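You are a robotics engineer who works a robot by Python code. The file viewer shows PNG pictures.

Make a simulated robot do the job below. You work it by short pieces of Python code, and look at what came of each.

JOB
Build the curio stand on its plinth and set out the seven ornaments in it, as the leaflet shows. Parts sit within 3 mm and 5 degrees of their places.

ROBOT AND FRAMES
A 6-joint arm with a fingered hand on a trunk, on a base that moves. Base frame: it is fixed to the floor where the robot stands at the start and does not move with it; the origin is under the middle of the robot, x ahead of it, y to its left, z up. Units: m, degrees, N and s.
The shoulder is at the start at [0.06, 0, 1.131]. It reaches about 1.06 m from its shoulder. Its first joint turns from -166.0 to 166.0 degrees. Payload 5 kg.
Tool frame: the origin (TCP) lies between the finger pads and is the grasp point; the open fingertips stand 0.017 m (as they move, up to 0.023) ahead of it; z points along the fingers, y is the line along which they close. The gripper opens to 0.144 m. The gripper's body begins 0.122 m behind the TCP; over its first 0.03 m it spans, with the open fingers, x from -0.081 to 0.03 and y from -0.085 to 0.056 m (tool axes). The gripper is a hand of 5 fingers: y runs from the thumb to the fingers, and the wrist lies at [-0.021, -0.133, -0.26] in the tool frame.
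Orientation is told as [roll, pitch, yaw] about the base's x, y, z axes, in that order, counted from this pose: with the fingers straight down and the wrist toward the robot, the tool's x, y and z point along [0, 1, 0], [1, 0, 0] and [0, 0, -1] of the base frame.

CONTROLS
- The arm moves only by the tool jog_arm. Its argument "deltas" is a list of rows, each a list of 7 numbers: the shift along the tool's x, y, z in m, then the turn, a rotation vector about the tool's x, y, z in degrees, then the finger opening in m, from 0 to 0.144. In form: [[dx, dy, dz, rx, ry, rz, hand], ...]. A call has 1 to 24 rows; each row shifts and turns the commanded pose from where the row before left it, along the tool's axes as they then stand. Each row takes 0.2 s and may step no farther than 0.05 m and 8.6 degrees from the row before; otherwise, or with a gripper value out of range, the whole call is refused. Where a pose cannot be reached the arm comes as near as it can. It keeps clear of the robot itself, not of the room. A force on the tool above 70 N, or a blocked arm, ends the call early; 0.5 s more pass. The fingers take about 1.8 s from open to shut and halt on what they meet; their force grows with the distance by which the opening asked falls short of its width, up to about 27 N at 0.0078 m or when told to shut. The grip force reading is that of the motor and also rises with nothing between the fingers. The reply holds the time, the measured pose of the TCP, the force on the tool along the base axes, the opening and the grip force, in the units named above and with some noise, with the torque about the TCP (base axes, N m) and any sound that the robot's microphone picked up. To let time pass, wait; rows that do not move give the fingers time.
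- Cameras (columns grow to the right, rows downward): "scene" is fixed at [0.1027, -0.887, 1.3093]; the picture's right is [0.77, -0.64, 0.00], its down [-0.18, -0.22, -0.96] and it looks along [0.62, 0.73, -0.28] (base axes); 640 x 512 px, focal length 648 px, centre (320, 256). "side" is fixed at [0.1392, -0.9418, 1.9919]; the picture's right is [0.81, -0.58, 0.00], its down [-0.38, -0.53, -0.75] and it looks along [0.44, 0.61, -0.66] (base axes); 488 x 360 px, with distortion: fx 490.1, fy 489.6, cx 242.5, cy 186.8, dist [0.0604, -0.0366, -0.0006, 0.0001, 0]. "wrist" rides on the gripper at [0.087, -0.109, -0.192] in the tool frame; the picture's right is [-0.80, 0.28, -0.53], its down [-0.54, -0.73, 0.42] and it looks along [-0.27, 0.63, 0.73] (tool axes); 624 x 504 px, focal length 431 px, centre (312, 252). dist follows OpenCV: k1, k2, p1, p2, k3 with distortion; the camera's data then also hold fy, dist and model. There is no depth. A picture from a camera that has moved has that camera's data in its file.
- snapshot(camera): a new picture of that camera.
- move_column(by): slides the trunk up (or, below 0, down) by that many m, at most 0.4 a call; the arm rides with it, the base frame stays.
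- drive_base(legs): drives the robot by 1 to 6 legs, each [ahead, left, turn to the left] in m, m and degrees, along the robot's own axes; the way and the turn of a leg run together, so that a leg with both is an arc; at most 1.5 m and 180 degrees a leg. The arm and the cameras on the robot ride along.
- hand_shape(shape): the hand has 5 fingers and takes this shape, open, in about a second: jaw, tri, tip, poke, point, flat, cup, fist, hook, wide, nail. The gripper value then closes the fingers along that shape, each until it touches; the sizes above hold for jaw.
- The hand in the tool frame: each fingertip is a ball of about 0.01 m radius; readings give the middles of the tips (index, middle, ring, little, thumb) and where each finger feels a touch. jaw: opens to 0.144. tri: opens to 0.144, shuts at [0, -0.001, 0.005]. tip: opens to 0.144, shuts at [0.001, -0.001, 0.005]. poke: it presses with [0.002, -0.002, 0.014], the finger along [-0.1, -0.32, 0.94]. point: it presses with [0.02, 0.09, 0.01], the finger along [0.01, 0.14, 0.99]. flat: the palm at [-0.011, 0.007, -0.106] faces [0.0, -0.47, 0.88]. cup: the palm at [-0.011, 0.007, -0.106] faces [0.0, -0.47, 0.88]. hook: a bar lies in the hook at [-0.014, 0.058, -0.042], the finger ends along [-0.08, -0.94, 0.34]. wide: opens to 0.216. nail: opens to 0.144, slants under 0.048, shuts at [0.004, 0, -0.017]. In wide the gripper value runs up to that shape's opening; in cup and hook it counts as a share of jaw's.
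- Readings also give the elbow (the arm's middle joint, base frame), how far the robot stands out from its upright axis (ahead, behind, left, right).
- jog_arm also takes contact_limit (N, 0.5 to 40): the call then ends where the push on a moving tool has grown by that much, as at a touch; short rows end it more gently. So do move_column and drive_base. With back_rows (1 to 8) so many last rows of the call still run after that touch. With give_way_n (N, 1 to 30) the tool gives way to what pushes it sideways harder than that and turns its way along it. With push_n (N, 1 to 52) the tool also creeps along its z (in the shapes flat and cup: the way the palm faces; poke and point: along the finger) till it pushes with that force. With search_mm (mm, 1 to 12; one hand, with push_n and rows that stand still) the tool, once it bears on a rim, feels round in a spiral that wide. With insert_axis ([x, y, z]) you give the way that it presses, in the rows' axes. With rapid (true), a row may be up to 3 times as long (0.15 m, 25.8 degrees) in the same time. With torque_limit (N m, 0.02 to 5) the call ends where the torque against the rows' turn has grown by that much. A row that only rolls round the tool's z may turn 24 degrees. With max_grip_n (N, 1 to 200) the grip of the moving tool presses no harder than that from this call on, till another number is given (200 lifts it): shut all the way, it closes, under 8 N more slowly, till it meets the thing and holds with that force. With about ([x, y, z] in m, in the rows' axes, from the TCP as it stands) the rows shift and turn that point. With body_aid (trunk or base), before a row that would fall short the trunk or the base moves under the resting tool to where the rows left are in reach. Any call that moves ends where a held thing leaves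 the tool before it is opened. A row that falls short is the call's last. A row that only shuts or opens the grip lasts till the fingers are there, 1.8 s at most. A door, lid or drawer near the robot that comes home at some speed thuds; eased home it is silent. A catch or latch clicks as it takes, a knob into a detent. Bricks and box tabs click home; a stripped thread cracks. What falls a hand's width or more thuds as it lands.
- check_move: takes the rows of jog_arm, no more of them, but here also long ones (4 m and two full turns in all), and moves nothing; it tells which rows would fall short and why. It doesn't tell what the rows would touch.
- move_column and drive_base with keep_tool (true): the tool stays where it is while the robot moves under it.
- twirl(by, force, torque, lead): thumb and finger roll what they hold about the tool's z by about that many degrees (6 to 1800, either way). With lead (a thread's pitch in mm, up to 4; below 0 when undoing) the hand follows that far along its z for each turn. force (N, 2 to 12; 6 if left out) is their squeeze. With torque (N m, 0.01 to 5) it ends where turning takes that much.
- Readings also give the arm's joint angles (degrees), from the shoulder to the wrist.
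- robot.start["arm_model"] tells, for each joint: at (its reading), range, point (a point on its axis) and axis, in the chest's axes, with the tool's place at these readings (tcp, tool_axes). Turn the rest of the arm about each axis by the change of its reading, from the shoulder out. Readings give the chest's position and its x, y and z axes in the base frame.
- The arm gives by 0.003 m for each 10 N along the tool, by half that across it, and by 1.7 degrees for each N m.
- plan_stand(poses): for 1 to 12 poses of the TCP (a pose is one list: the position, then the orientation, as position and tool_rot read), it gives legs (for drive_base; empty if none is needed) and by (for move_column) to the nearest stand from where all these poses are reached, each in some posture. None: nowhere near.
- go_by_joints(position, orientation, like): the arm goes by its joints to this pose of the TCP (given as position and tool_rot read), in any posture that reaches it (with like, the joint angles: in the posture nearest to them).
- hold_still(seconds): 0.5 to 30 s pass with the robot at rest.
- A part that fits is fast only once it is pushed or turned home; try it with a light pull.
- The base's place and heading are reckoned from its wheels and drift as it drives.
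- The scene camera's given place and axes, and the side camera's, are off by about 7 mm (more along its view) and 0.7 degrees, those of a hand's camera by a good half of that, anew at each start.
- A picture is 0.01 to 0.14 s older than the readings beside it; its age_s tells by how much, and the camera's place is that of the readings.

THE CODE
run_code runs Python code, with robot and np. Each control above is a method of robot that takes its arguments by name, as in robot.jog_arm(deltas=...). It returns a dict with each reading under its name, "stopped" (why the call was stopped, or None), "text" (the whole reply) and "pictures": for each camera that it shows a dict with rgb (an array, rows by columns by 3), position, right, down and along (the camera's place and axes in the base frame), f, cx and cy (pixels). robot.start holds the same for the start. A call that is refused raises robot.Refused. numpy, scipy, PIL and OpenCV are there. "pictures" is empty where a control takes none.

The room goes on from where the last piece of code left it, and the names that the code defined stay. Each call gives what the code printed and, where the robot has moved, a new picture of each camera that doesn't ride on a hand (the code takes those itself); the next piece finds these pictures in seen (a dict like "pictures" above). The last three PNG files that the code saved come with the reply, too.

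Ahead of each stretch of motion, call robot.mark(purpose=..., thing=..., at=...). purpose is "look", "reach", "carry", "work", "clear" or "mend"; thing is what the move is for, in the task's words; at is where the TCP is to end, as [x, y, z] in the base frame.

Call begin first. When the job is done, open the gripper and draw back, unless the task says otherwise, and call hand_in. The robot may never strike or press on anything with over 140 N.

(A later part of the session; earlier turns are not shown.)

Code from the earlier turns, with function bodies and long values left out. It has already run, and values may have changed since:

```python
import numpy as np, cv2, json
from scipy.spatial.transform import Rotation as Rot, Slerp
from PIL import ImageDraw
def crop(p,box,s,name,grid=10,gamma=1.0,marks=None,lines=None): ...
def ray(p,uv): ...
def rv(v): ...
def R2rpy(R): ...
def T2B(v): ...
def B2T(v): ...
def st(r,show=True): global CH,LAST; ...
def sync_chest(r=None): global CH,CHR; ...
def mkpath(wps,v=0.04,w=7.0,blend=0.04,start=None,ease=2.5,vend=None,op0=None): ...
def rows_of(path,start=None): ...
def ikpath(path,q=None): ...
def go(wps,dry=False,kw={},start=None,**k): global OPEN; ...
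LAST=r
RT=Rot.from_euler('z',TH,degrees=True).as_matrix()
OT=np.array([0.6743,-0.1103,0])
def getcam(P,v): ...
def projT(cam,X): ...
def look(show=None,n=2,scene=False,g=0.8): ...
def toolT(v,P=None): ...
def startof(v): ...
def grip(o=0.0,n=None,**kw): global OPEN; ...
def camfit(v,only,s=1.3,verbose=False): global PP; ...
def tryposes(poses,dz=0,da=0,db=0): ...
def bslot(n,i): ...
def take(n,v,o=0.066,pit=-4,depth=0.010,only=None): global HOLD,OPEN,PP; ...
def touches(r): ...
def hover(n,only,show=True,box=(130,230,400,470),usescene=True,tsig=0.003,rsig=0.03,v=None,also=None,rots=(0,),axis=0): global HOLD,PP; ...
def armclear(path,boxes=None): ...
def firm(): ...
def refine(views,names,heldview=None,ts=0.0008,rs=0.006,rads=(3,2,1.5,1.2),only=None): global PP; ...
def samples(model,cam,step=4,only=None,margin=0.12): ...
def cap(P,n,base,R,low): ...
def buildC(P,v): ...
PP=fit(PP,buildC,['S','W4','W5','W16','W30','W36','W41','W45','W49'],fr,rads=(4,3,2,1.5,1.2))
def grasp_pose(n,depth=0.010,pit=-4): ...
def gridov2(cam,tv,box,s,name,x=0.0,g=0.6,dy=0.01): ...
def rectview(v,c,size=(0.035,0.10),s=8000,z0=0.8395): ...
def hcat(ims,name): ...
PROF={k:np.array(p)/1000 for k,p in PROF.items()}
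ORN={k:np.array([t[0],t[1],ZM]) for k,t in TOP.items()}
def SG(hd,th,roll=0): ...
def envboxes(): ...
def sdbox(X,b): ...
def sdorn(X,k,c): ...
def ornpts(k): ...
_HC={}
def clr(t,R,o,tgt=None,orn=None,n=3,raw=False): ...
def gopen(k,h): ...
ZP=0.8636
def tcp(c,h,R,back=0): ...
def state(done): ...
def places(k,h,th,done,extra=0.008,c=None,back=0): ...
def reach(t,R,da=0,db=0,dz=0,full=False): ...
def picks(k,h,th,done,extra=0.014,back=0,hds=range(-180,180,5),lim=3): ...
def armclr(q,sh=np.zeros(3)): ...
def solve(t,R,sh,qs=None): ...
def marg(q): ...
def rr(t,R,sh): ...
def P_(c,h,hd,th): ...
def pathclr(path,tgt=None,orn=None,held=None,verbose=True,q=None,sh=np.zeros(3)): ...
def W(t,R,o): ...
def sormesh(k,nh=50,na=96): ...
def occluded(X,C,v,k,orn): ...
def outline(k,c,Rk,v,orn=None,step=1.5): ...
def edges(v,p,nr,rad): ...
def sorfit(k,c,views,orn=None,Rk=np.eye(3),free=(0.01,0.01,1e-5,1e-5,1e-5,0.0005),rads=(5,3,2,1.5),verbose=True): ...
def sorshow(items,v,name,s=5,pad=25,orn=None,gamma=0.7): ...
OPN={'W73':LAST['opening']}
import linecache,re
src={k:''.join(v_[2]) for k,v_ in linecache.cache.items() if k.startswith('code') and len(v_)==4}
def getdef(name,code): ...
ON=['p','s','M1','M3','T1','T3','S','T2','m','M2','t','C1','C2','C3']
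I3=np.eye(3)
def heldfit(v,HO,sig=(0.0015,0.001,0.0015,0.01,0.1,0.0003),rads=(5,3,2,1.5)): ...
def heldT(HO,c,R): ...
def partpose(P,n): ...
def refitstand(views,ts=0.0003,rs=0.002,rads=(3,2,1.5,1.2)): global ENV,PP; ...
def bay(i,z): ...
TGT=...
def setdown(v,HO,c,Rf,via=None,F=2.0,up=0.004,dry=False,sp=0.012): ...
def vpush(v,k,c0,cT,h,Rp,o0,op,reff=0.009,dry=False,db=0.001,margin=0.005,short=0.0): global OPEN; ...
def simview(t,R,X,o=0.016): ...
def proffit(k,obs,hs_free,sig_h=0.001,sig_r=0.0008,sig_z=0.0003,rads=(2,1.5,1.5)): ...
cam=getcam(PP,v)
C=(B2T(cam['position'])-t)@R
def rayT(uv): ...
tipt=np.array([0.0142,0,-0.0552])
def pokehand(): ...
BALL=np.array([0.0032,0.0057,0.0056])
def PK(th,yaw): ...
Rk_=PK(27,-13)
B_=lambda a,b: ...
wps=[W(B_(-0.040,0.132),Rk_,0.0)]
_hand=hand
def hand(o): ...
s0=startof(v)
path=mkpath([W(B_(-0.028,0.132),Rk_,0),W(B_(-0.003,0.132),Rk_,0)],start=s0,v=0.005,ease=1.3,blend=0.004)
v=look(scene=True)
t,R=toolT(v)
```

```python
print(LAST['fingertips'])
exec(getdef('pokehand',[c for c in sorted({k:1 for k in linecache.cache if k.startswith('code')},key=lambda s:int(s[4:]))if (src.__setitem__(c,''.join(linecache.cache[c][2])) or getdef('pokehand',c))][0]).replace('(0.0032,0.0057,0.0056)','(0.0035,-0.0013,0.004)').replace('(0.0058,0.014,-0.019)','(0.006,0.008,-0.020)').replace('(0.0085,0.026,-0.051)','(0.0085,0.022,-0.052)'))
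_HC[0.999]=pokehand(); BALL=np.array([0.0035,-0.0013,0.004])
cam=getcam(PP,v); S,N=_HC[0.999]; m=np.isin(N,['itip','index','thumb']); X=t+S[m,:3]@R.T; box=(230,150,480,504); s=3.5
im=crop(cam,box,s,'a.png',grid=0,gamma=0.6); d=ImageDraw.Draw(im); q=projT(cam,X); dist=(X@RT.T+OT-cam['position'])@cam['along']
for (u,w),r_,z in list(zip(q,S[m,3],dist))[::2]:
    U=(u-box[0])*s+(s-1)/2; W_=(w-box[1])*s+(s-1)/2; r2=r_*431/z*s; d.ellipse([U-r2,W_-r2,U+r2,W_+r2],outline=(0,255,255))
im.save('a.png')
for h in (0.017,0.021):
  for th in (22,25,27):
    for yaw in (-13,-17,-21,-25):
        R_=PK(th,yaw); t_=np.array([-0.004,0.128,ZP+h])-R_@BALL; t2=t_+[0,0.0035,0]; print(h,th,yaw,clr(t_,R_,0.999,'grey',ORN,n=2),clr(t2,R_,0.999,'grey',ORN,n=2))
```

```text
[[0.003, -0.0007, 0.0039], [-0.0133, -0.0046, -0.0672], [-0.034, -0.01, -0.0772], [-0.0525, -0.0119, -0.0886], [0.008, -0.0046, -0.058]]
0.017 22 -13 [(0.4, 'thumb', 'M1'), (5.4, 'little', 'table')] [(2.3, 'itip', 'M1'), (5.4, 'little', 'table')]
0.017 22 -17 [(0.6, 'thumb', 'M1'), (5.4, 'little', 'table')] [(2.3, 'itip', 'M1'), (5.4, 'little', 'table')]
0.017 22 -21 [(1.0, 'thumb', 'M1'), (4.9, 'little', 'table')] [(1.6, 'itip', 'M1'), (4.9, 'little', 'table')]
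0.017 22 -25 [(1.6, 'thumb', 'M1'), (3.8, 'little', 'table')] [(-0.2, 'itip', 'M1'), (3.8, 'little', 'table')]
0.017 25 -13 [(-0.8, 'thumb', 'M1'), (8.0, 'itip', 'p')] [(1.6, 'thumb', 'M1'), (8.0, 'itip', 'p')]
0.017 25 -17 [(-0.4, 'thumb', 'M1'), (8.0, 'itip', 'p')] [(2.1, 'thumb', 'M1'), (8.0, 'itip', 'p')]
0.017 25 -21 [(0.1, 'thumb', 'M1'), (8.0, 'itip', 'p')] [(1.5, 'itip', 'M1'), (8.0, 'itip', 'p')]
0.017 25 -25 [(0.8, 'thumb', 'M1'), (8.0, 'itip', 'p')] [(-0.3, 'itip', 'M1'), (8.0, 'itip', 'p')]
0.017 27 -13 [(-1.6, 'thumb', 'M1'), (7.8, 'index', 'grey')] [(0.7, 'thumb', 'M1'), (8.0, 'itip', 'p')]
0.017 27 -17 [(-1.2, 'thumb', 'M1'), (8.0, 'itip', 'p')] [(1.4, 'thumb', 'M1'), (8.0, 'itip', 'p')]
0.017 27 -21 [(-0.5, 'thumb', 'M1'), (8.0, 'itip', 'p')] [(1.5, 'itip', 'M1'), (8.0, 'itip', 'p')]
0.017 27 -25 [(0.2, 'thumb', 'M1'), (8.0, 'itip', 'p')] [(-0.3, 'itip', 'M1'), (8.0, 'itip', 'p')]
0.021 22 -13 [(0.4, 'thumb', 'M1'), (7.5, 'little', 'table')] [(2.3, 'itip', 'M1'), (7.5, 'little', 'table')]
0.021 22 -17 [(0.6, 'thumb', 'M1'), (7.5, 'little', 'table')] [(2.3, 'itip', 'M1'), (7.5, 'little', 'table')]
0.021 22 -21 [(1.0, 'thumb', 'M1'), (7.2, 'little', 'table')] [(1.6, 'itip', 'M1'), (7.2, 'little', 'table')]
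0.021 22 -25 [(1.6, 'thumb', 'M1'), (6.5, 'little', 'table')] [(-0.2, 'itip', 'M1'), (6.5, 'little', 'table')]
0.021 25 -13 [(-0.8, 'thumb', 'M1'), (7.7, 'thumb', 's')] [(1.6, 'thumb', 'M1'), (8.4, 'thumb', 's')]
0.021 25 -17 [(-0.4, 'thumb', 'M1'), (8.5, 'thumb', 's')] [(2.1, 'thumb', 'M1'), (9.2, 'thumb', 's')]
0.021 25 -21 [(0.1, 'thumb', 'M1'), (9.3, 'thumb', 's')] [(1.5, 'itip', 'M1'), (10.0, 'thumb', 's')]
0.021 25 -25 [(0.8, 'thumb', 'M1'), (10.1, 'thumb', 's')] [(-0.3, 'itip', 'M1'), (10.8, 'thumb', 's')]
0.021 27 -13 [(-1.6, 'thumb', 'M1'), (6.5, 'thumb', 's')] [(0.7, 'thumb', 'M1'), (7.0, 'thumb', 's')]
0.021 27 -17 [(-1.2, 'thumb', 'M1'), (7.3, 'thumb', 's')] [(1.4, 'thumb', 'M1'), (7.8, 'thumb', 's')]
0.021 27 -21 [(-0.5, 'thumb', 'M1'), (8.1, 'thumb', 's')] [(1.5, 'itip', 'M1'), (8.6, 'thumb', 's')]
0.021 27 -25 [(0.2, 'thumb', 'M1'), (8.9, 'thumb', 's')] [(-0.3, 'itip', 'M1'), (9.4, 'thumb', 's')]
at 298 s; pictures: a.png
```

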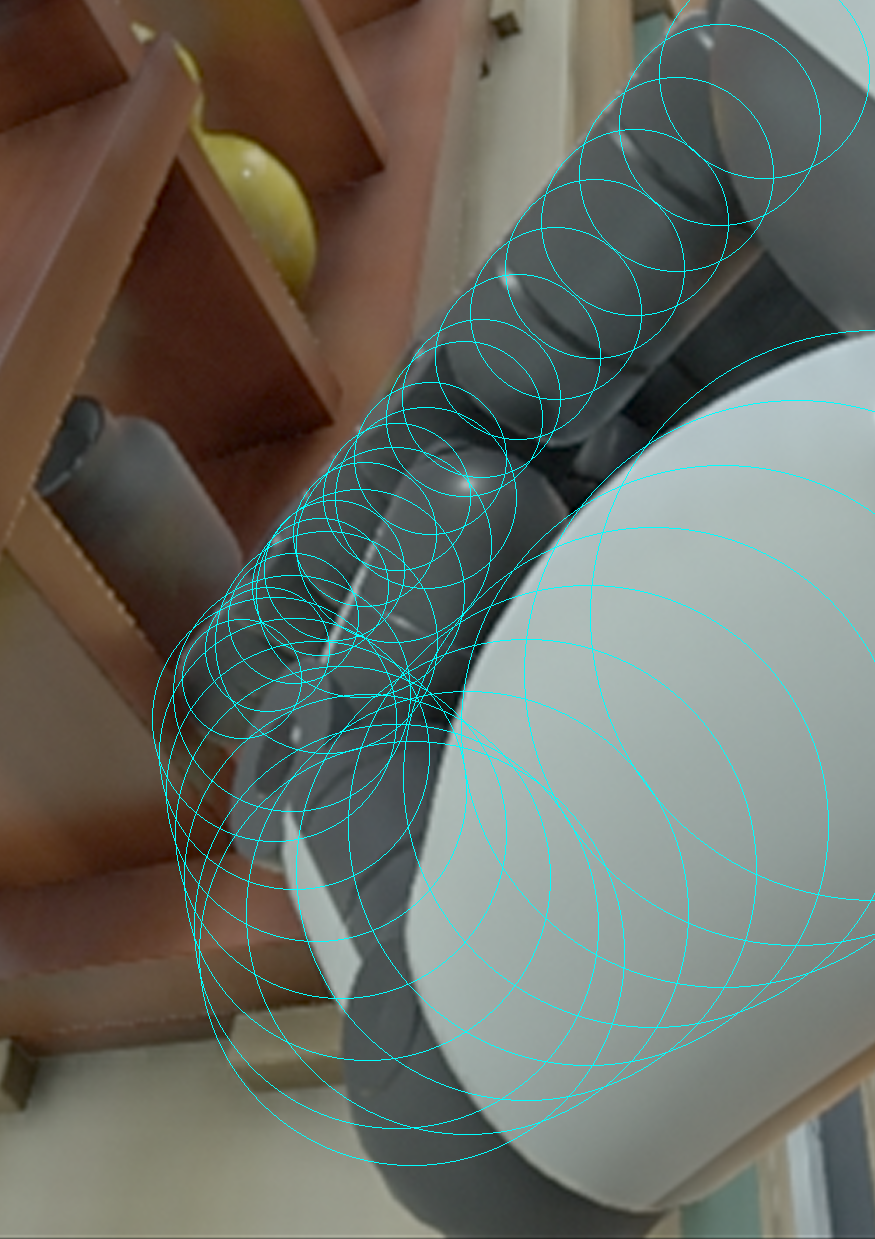

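```python
exec(getdef('pokehand',[c for c in sorted(src,key=lambda s:int(s[4:])) if getdef('pokehand',c)][0]).replace('(0.0032,0.0057,0.0056)','(0.0035,-0.001,0.004)').replace('(0.0058,0.014,-0.019)','(0.006,0.008,-0.020)').replace('(0.0085,0.026,-0.051)','(0.0085,0.022,-0.052)').replace('(0.0142,0,-0.0552)','(0.008,-0.0046,-0.058)').replace('((0.018,-0.029,-0.042),0.014)','((0.011,-0.033,-0.045),0.013)').replace('((0.012,-0.058,-0.072),0.019)','((0.004,-0.06,-0.078),0.018)'))
_HC[0.999]=pokehand(); BALL=np.array([0.0033,-0.001,0.004])
B_=lambda a,b:np.array([a,b,ZP+0.021])-Rk_@BALL
print(clr(B_(-0.004,0.128),Rk_,0.999,'grey',ORN),clr(B_(-0.004,0.1318),Rk_,0.999,None,ORN))
s0=startof(v); path=mkpath([W(B_(-0.034,0.1318),Rk_,0),W(B_(-0.004,0.1318),Rk_,0)],start=s0,v=0.005,ease=1.3,blend=0.002)
r=st(robot.jog_arm(deltas=rows_of(path,s0),contact_limit=2.5))
v=look(scene=True); OPN[v]=0.999; camfit(v,ON); t,R=toolT(v); print('ball',t+R@BALL,LAST['fingertips'][0])
sorshow([('grey',ORN['grey'],I3)],v,'a.png',s=6,pad=50,gamma=0.55)
```

```text
[(5.8, 'itip', 'M1'), (7.9, 'index', 'grey'), (12.2, 'itip', 'p')] [(2.0, 'itip', 'M1'), (2.9, 'itip', 'grey'), (12.2, 'itip', 'p')]
t=299.7 T [-0.0103  0.1336  0.8824] rpyT [  63.6   -6.  -101.8] F [-0.4, 0.2, 0.0] open 0.0 gf 0.1 q [-47.3, 20.1, 0.0, 103.6, -104.7, 108.8, 159.1] stop None
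    ["joints allow a turn about the tool's z of: [20.0, -110.0]"]
ball [-0.0046  0.1309  0.8828] [0.0025, -0.0003, 0.0045]
at 300 s; pictures: scene, side, a.png
```

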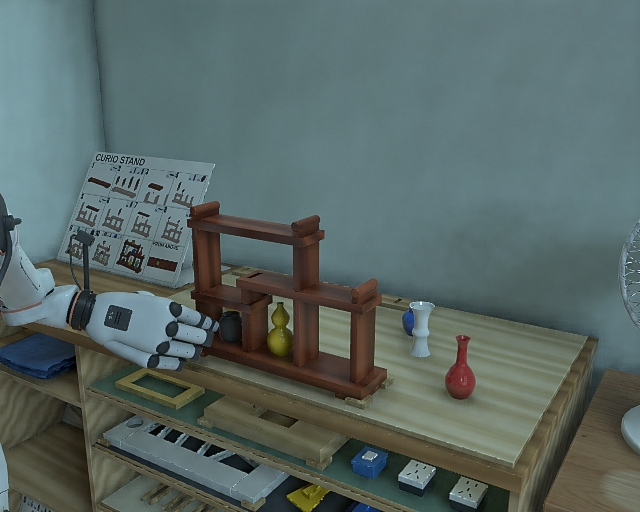

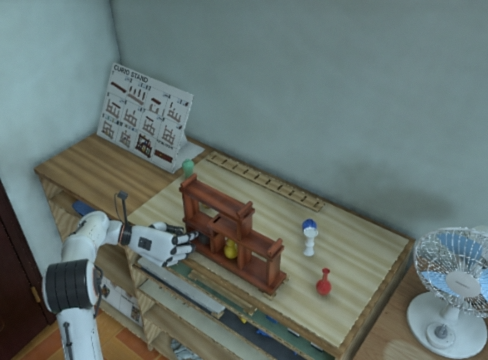

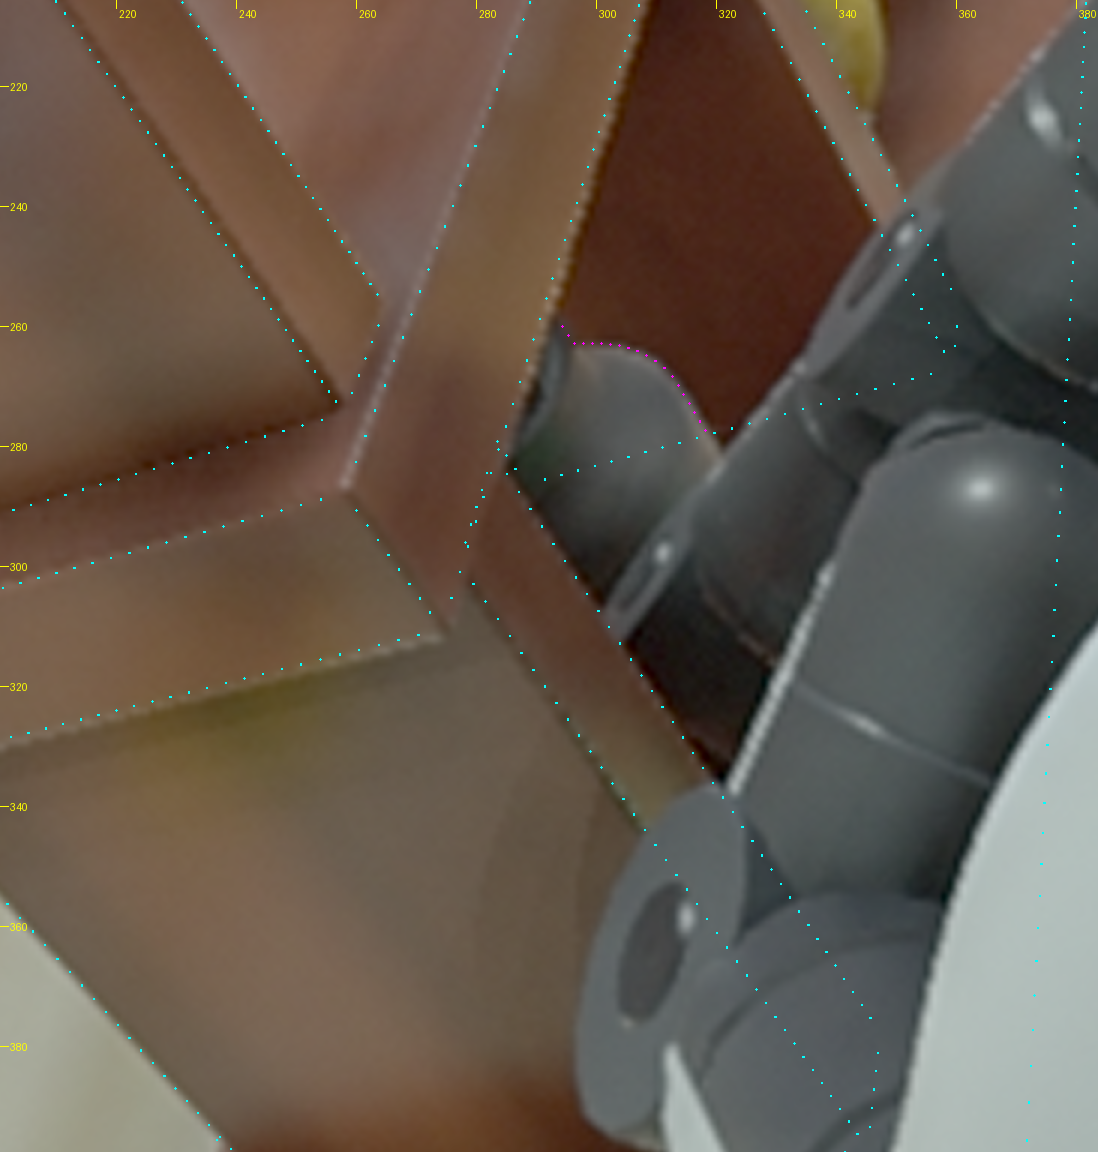

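```python
b0=sorfit('grey',ORN['grey'],['S'+v[1:]],{},free=(0.001,0.01,1e-5,1e-5,1e-5,1e-4))[0]
s0=startof(v); pts_=[(0.002,0),(0.004,0),(0.004,-0.001),(0.0037,-0.002),(0.0034,-0.003)]
path=[(s0[0]+RT@[a,b,0],s0[1],0.0) for a,b in pts_]
r=st(robot.jog_arm(deltas=rows_of(path,s0),contact_limit=2.5))
v=look(scene=True); OPN[v]=0.999; camfit(v,ON); t,R=toolT(v); print('ball',t+R@BALL,LAST['fingertips'][0])
for vs in (['S'+v[1:]],[v],[v,'S'+v[1:]]): c=sorfit('grey',ORN['grey']-[0,0.002,0],vs,{},free=(0.001,0.01,1e-5,1e-5,1e-5,1e-4))[0]; print((c-TGT['grey'])*1000)
sorshow([('grey',c,I3)],v,'a.png',s=6,pad=50,gamma=0.55)
```

```text
grey [0.0037 0.1011 0.8636] tilt [-0. -0.] dr 0.0 sd [0.6 0.6 0. ] {'S91': (38, 0.22)}
t=301.2 T [-0.0069  0.1281  0.8828] rpyT [  63.6   -6.  -101.7] F [-0.3, -0.4, -0.5] open 0.0 gf 0.0 q [-46.8, 20.1, 0.0, 103.6, -104.8, 108.2, 159.2] stop None
    ["joints allow a turn about the tool's z of: [20.0, -110.0]"]
ball [-0.001   0.1279  0.8831] [0.0047, -0.0012, 0.0039]
grey [0.0043 0.0969 0.8636] tilt [-0. -0.] dr 0.0 sd [0.6 0.7 0. ] {'S92': (31, 0.15)}
[ 1.7512 -1.5228  0.0148]
grey [0.0042 0.0978 0.8636] tilt [-0. -0.] dr -0.0 sd [0.4 0.4 0. ] {'W92': (16, 0.12)}
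[ 1.64   -0.6578  0.0147]
grey [0.0043 0.0977 0.8636] tilt [ 0. -0.] dr -0.0 sd [0.3 0.3 0. ] {'W92': (17, 0.11), 'S92': (29, 0.16)}
[ 1.7515 -0.7849  0.0146]
at 301 s; pictures: scene, side, a.png
```

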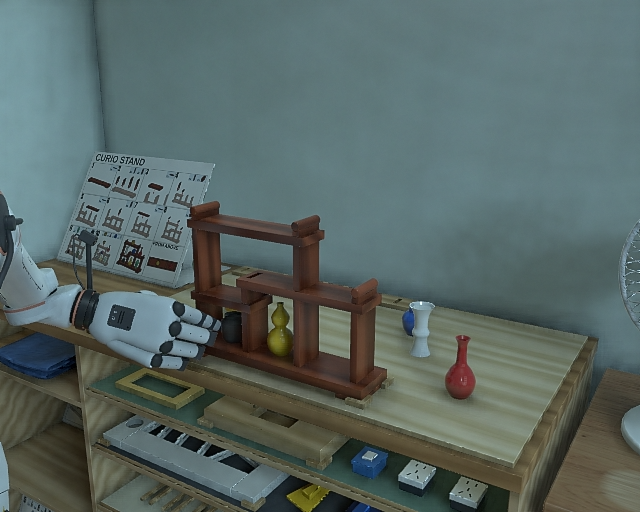

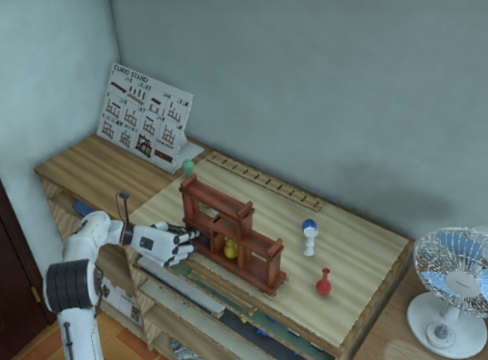

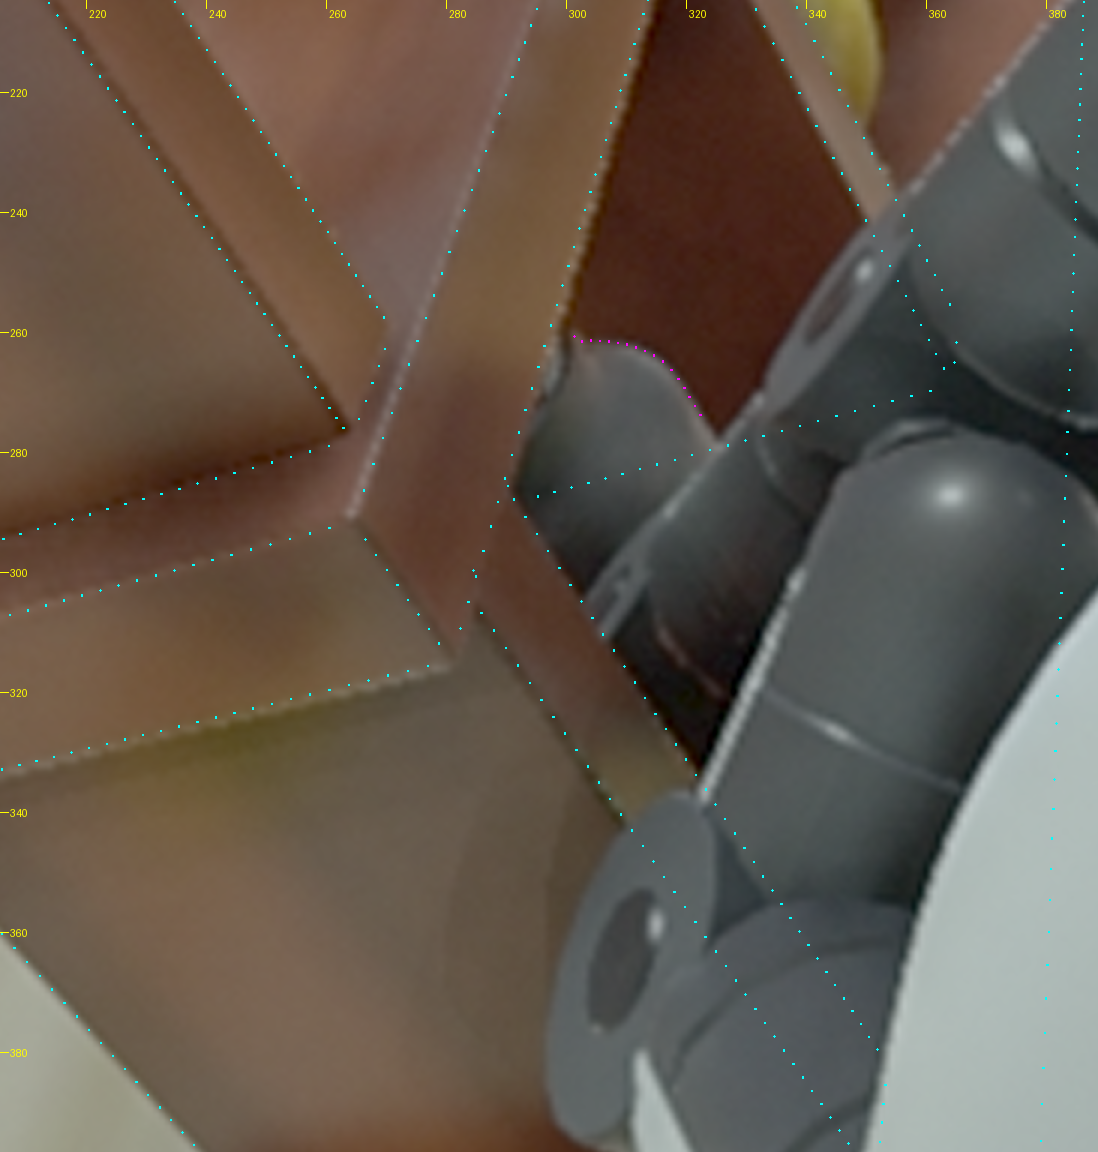

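```python
ORN['grey']=np.array([0.0043,0.0977,ZP])
Rg=SG(35,45); tg=tcp(ORN['green'],0.024,Rg,0.002); uh=np.array([np.cos(np.radians(35)),np.sin(np.radians(35)),0]); pre=tg-0.055*uh+[0,0,0.025]
s0=startof(v); t=B2T(s0[0])
out=[(s0[0]+RT@[a,b,0],s0[1],0.0) for a,b in [(-0.002,0.001),(-0.008,0.0018),(-0.02,0.002),(-0.036,0.002)]]
wps=[W(t+[-0.062,0.006,0.004],Rk_,0),W((-0.06,0.23,0.925),SG(2,36),0),W((0.08,0.30,0.93),SG(22,43),0),W(pre,Rg,0)]
path=out+mkpath(wps,start=out[-1][:2],v=0.04,blend=0.03,ease=1.2,vend=2.5,op0=0)
Q=pathclr([(a,b,0.999) for a,b,c in path],None,ORN); print(Q[-1].round(),clr(pre,Rg,0.144,None,ORN))
rows=rows_of(path,s0); assert len(rows)<=24 and not robot.check_move(deltas=rows).get('would fall short')
robot.mark(purpose='reach',thing='green vase',at=list(T2B(tg)))
r=st(robot.jog_arm(deltas=rows)); sync_chest()
v=look(show='w.png',scene=True); OPN[v]=0.999
c=sorfit('grey',ORN['grey'],['S'+v[1:]],{})[0]; print((c-TGT['grey'])*1000)
```

```text
n 16 hand (3.1, 'itip', 'grey', 0) arm (103, 't', 15) held None margin 11.9 q5 58.0 112.0 maxstep [3.0, 4.0, 5.0, 4.0, 7.0, 5.0] err 0.0
   hand mm [3, 4, 3, 8, 18, 27, 43, 58, 37, 35, 42, 38, 41, 43, 30, 24]
[-37.  34.  69. -71.  58. 120.   0.] [(28.0, 'ring', 'gold'), (37.8, 'ttip', 'mat'), (44.3, 'ttip', 'table')]
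t=305.0 T [0.1756 0.3309 0.892 ] rpyT [ 45.   -0.1 -54.9] F [0.7, -0.7, 0.8] open 0.0 gf 0.0 q [-37.2, 33.7, 0.0, 69.1, -70.9, 57.9, 120.1] stop None
    ["joints allow a turn about the tool's z of: [40.0, -60.0]"]
grey [0.0047 0.0972 0.8636] tilt [-0.  0.] dr 0.1 sd [0.7 0.7 0. ] {'S93': (40, 0.17)}
[ 2.1292 -1.2763  0.0147]
at 305 s; pictures: scene, side, w.png
```

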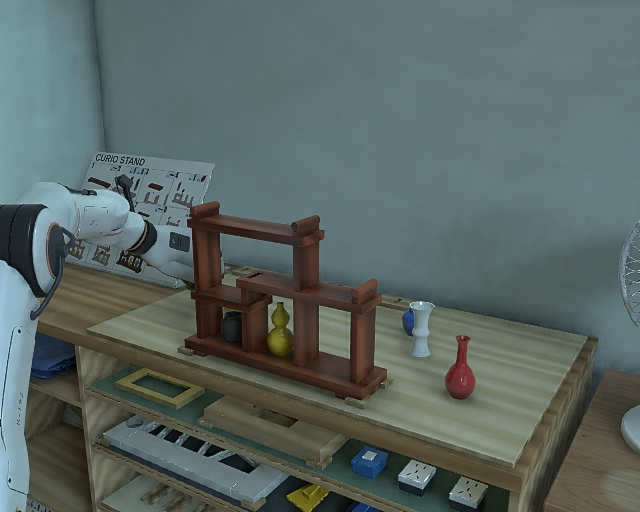

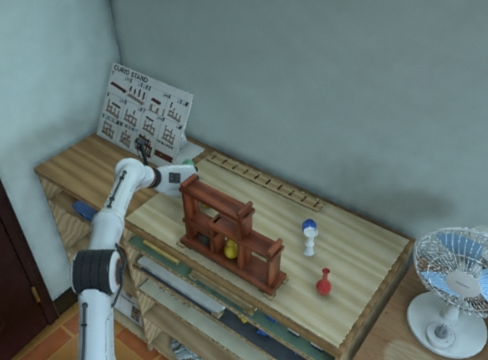

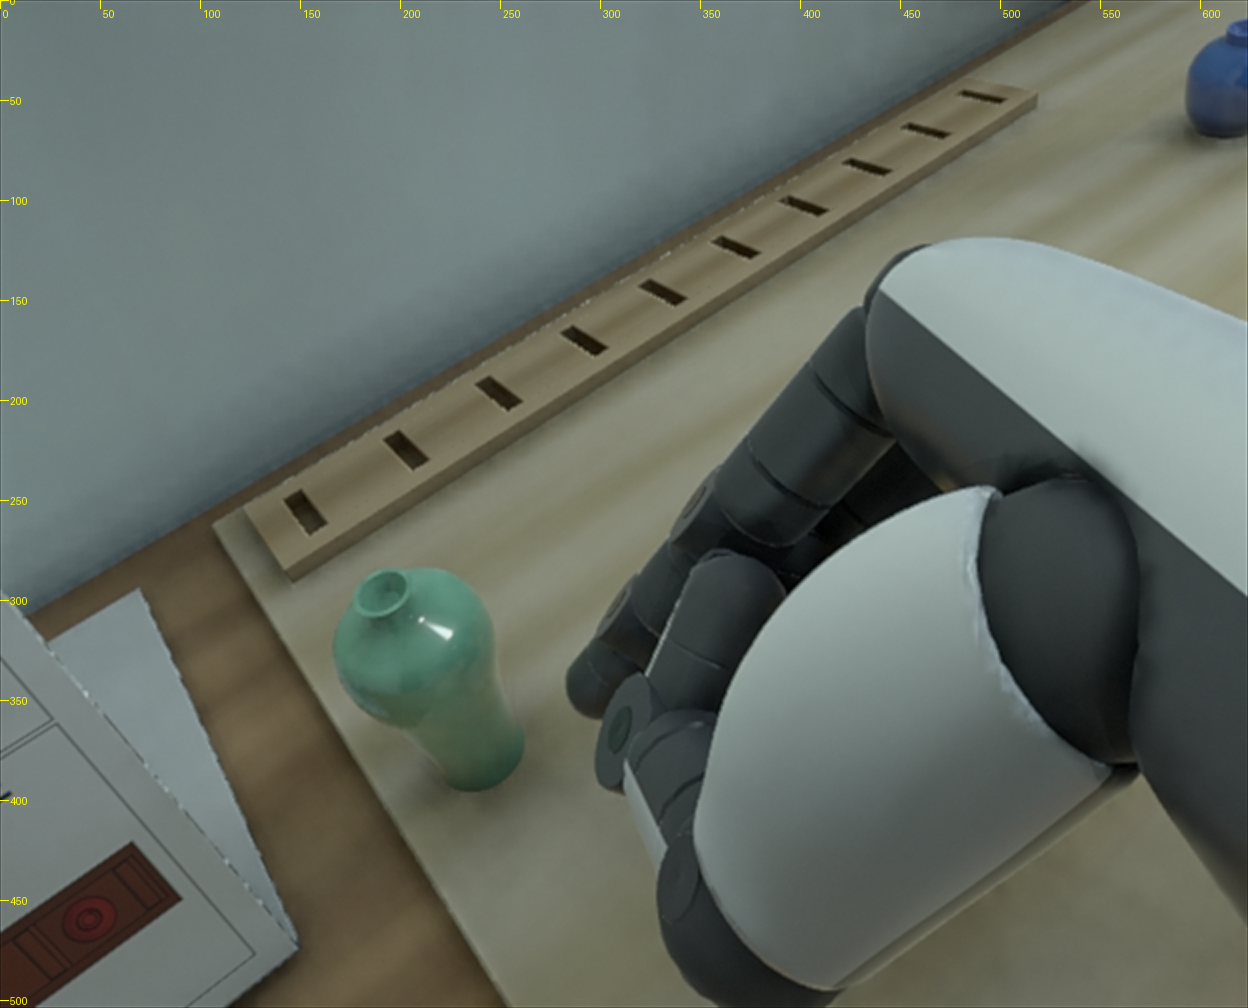

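```python
cg,_=sorfit('green',ORN['green'],[v],{},rads=(8,5,3,2,1.5)); sorshow([('green',cg,I3)],v,'a.png',s=5,pad=25)
r=st(robot.hand_shape(shape='tip')); OPEN=0.144
tg=tcp(cg,0.0245,Rg,0.002); O2=dict(ORN); O2['green']=cg
wps=[W(tg-0.028*uh+[0,0,0.006],Rg,0.056),W(tg,Rg,0.046)]
path=mkpath(wps,v=0.012,blend=0.012)
os_=[0.125,0.108,0.092,0.076,0.062,0.052,0.046]; path=[(p,R_,os_[min(i,len(os_)-1)]) for i,(p,R_,o) in enumerate(path)]
pathclr(path,None,O2); rows=rows_of(path); assert not robot.check_move(deltas=rows).get('would fall short')
r=st(robot.jog_arm(deltas=rows)); OPEN=0.046
v=look(show='w.png'); OPN[v]=LAST['opening']; t,R=toolT(v); c2,_=sorfit('green',cg,[v],{}); print(t,tg,'in tool',(c2+[0,0,0.0245]-t)@R,LAST['fingertips'][::4])
```

```text
green [0.2266 0.3659 0.8395] tilt [ 0. -0.] dr 0.1 sd [0.1 0.1 0. ] {'W93': (138, 0.19)}
t=305.9 T [0.1759 0.3308 0.8917] rpyT [ 44.9  -0.1 -54.9] F [0.1, 0.3, -0.3] open 0.1338 gf 0.1 q [-37.2, 33.7, 0.0, 69.1, -71.0, 57.8, 120.3] stop None
n 8 hand (8.7, 'itip', 'green', 7) arm (102, 't', 5) held None margin 49.8 q5 58.0 61.0 maxstep [0.0, 2.0, 4.0, 1.0, 1.0, 2.0] err 0.0
   hand mm [28, 28, 26, 21, 17, 12, 8, 8]
t=308.9 T [0.2218 0.3628 0.8689] rpyT [ 44.9  -0.1 -54.9] F [-0.3, -0.2, -0.4] open 0.0455 gf 0.0 q [-37.0, 46.0, 0.0, 52.3, -68.8, 60.8, 114.5] stop None
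    ["joints allow a turn about the tool's z of: [20.0, -60.0]"]
green [0.2251 0.3646 0.8395] tilt [ 0. -0.] dr 0.3 sd [0.1 0.1 0. ] {'W94': (134, 0.26)}
[0.2231 0.3622 0.8708] [0.2221 0.3627 0.8675] in tool [-0.0027 -0.0008  0.0069] [[0.0004, 0.0337, 0.0066], [0.0004, -0.0337, 0.0041]]
at 309 s; pictures: scene, side, a.png, w.png
```

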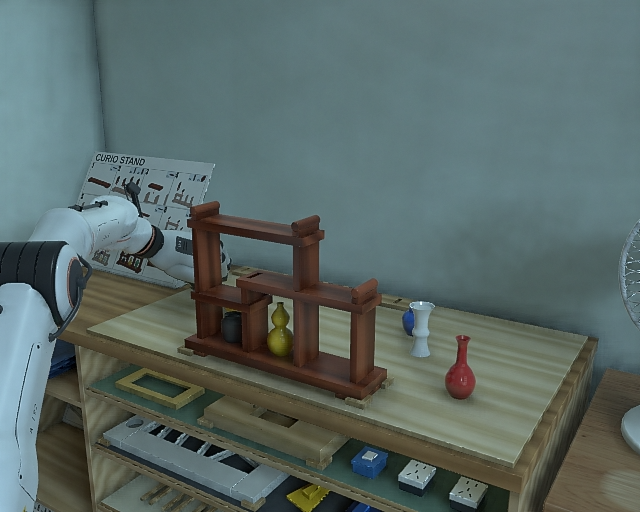

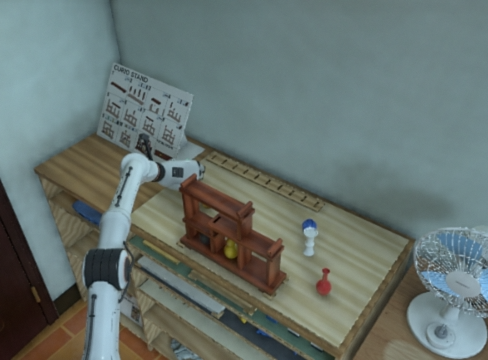

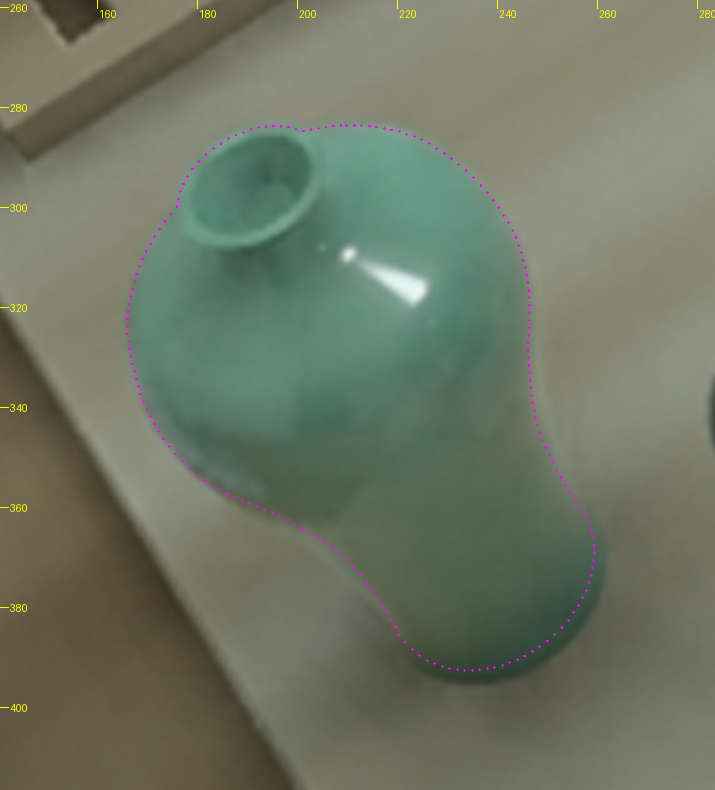

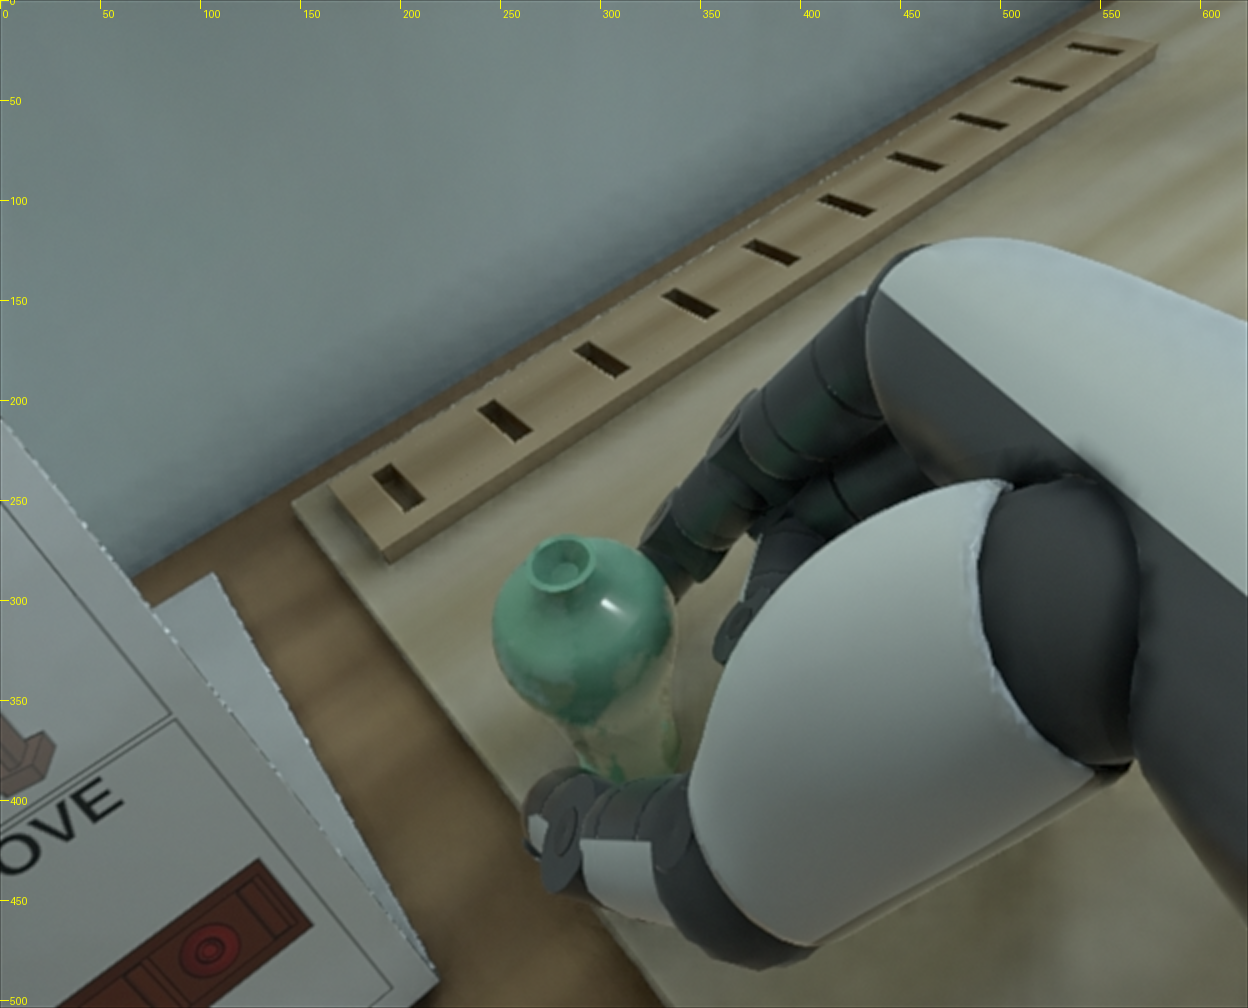

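```python
PROF['green'][0,1]=0.015
r=grip(0.0,12)
v=look(); OPN[v]=LAST['opening']; t,R=toolT(v); print(t)
dz=B2T(LAST['position'])[2]-t[2]; PP[v+'_2']=dz; t,R=toolT(v)
c3,R3=sorfit('green',c2,[v],{},free=(0.002,0.002,0.0005,0.03,0.03,0.0003)); c4,_=sorfit('green',c2,[v],{}); HO=('green',(c4-t)@R,R.T@I3); print(HO[1])
sorshow([('green',c4,I3)],v,'a.png',s=4,pad=60)
ORN['green']=None; Rf=SG(0,45)
for a in (-0.022,-0.024,-0.026,-0.028): print(a,clr(heldT(HO,[a,-0.1016,ZP],Rf),Rf,LAST['opening']+0.006,'green',ORN))
th_=heldT(HO,[-0.057,-0.1016,ZP+0.008],Rf)
wps=[W(t+[-0.005,-0.003,0.035],SG(34,45),0),W((0.06,0.30,0.915),SG(15,45),0),W((-0.09,0.22,0.915),Rf,0),W((-0.09,-0.08,th_[2]+0.006),Rf,0),W(th_,Rf,0)]
path=mkpath(wps,start=startof(v),v=0.033,blend=0.05); Q=pathclr([(a,b,0.026) for a,b,c in path],'green',ORN,HO)
```

```text
t=310.6 T [0.2227 0.363  0.8691] rpyT [ 44.9  -0.1 -54.9] F [-0.7, -0.6, -0.3] open 0.0282 gf 12.2 q [-37.0, 46.0, 0.0, 52.2, -68.8, 60.8, 114.5] stop None
    ['mean force: [-0.1, 0.0, 0.01]', 'touch: [[0.0005, 0.0152, 0.0059], -, -, -, [0.0013, -0.0167, 0.0037]]', "joints allow a turn about the tool's z of: [20.0, -60.0]"]
   tips [[0.0013, 0.022, 0.0055], [0.0001, -0.026, 0.0035]] torque [0.03, -0.02, 0.01]
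[0.2237 0.3625 0.8696]
green [0.2241 0.363  0.8396] tilt [0.8 0.7] dr 0.2 sd [0.4 0.2 0.5] {'W95': (130, 0.14)}
green [0.2251 0.3636 0.8395] tilt [0. 0.] dr 0.2 sd [0.1 0.1 0. ] {'W95': (135, 0.21)}
[-0.0196 -0.0002  0.0222]
-0.022 [(0.2, 'itip', 'T3'), (0.9, 'ttip', 'T1'), (14.9, 'ttip', 'p')]
-0.024 [(1.5, 'itip', 'T3'), (2.1, 'ttip', 'T1'), (14.9, 'ttip', 'p')]
-0.026 [(2.7, 'itip', 'T3'), (3.2, 'ttip', 'T1'), (14.9, 'ttip', 'p')]
-0.028 [(3.9, 'itip', 'T3'), (4.3, 'ttip', 'T1'), (14.9, 'ttip', 'p')]
n 24 hand (24.5, 'ttip', 'mat', 0) arm (102, 't', 0) held (8.8, 'p', 23) margin 15.4 q5 62.0 106.0 maxstep [5.0, 4.0, 7.0, 4.0, 6.0, 5.0] err 0.0
   hand mm [24, 43, 51, 53, 55, 57, 52, 53, 45, 35, 41, 48, 50, 50, 52, 52, 50, 52, 51, 50, 51, 43, 30, 26]
   held mm [55, 58, 69, 89, 79, 78, 85, 99, 90, 75, 61, 53, 45, 40, 40, 39, 39, 39, 38, 38, 37, 29, 13, 8]
at 311 s; pictures: scene, side, a.png
```

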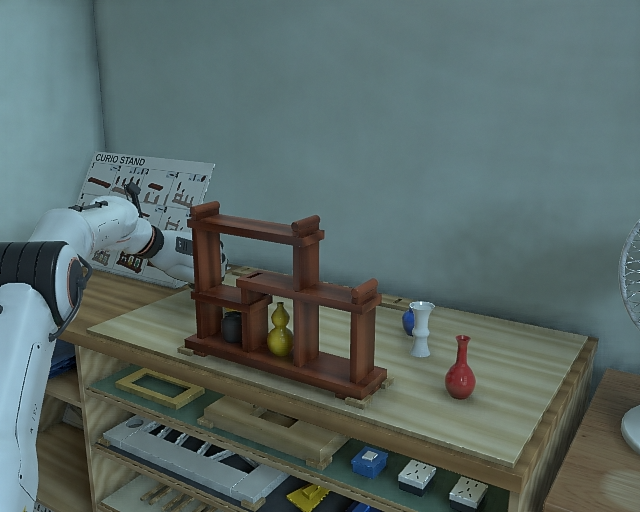

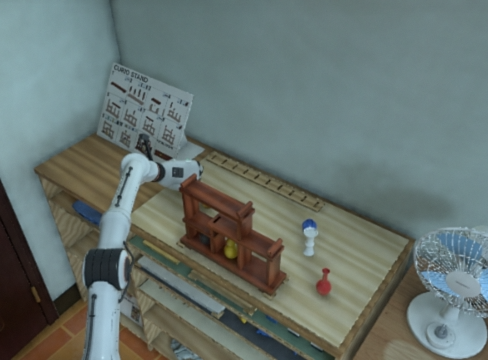

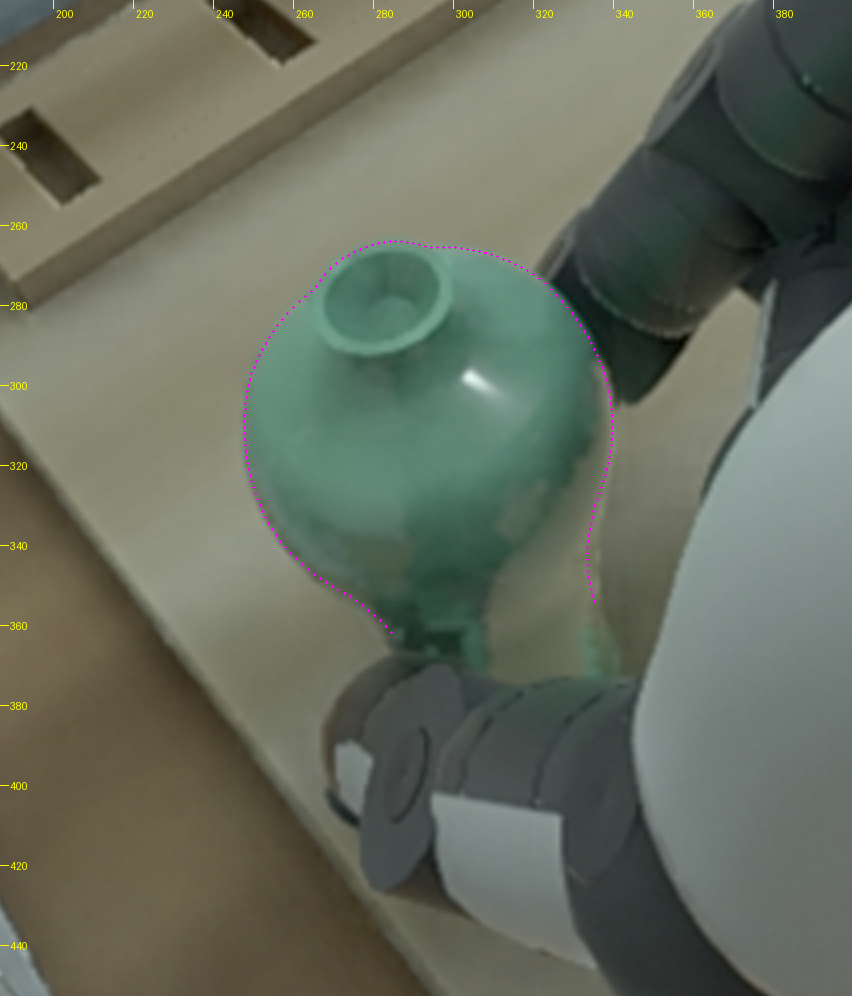

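```python
robot.mark(purpose='carry',thing='green vase',at=list(T2B(heldT(HO,[-0.027,-0.1016,ZP],Rf))))
go(wps,start=startof(v),v=0.034,blend=0.05)
v=look(scene=True); OPN[v]=LAST['opening']; camfit(v,ON,verbose=2); t,R=toolT(v); print(t,th_,R2rpy(R))
H2,c,Rk=heldfit(v,HO); print(HO[1],H2[1]); cy,_=sorfit('yel',ORN['yel'],[v],{}); print((cy-TGT['yel'])*1000)
sorshow([('green',c,Rk),('yel',cy,I3)],v,'a.png',s=4,pad=40); sorshow([('green',c,Rk)],'S'+v[1:],'b.png',s=8,pad=30)
```

```text
t=316.6 T [-0.062  -0.0996  0.8993] rpyT [ 44.9   0.4 -90.3] F [-0.1, -0.3, -0.3] open 0.0277 gf 12.0 q [-17.1, -17.3, 0.0, 130.1, -80.7, 66.7, 137.3] stop None
    ['touch: [[0.001, 0.0152, 0.0052], -, -, -, [0.0003, -0.017, 0.0043]]', "joints allow a turn about the tool's z of: [150.0, -30.0]"]
{'W96': (766, 0.23)}
W96_0=-0.0020(0.0001); W96_1=-0.0004(0.0001); W96_2=-0.0018(0.0001); W96_3=-0.0008(0.0003); W96_4=-0.0017(0.0003); W96_5=-0.0033(0.0004)
[-0.061  -0.1011  0.8982] [-0.0589 -0.1018  0.9012] [ 45.0398   0.1893 -90.4186]
green [-0.0607 -0.1009  0.8694] tilt [ 1.5 -0.4] dr 0.3 sd [0.4 0.6 0.9] {'W96': (143, 0.27)}
[-0.0196 -0.0002  0.0222] [-0.0202 -0.0002  0.0206]
yel [ 0.0032 -0.0014  0.8636] tilt [ 0. -0.] dr 0.0 sd [0.2 0.5 0. ] {'W96': (52, 0.23)}
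[0.7254 0.134  0.0147]
at 317 s; pictures: scene, side, a.png, b.png
```

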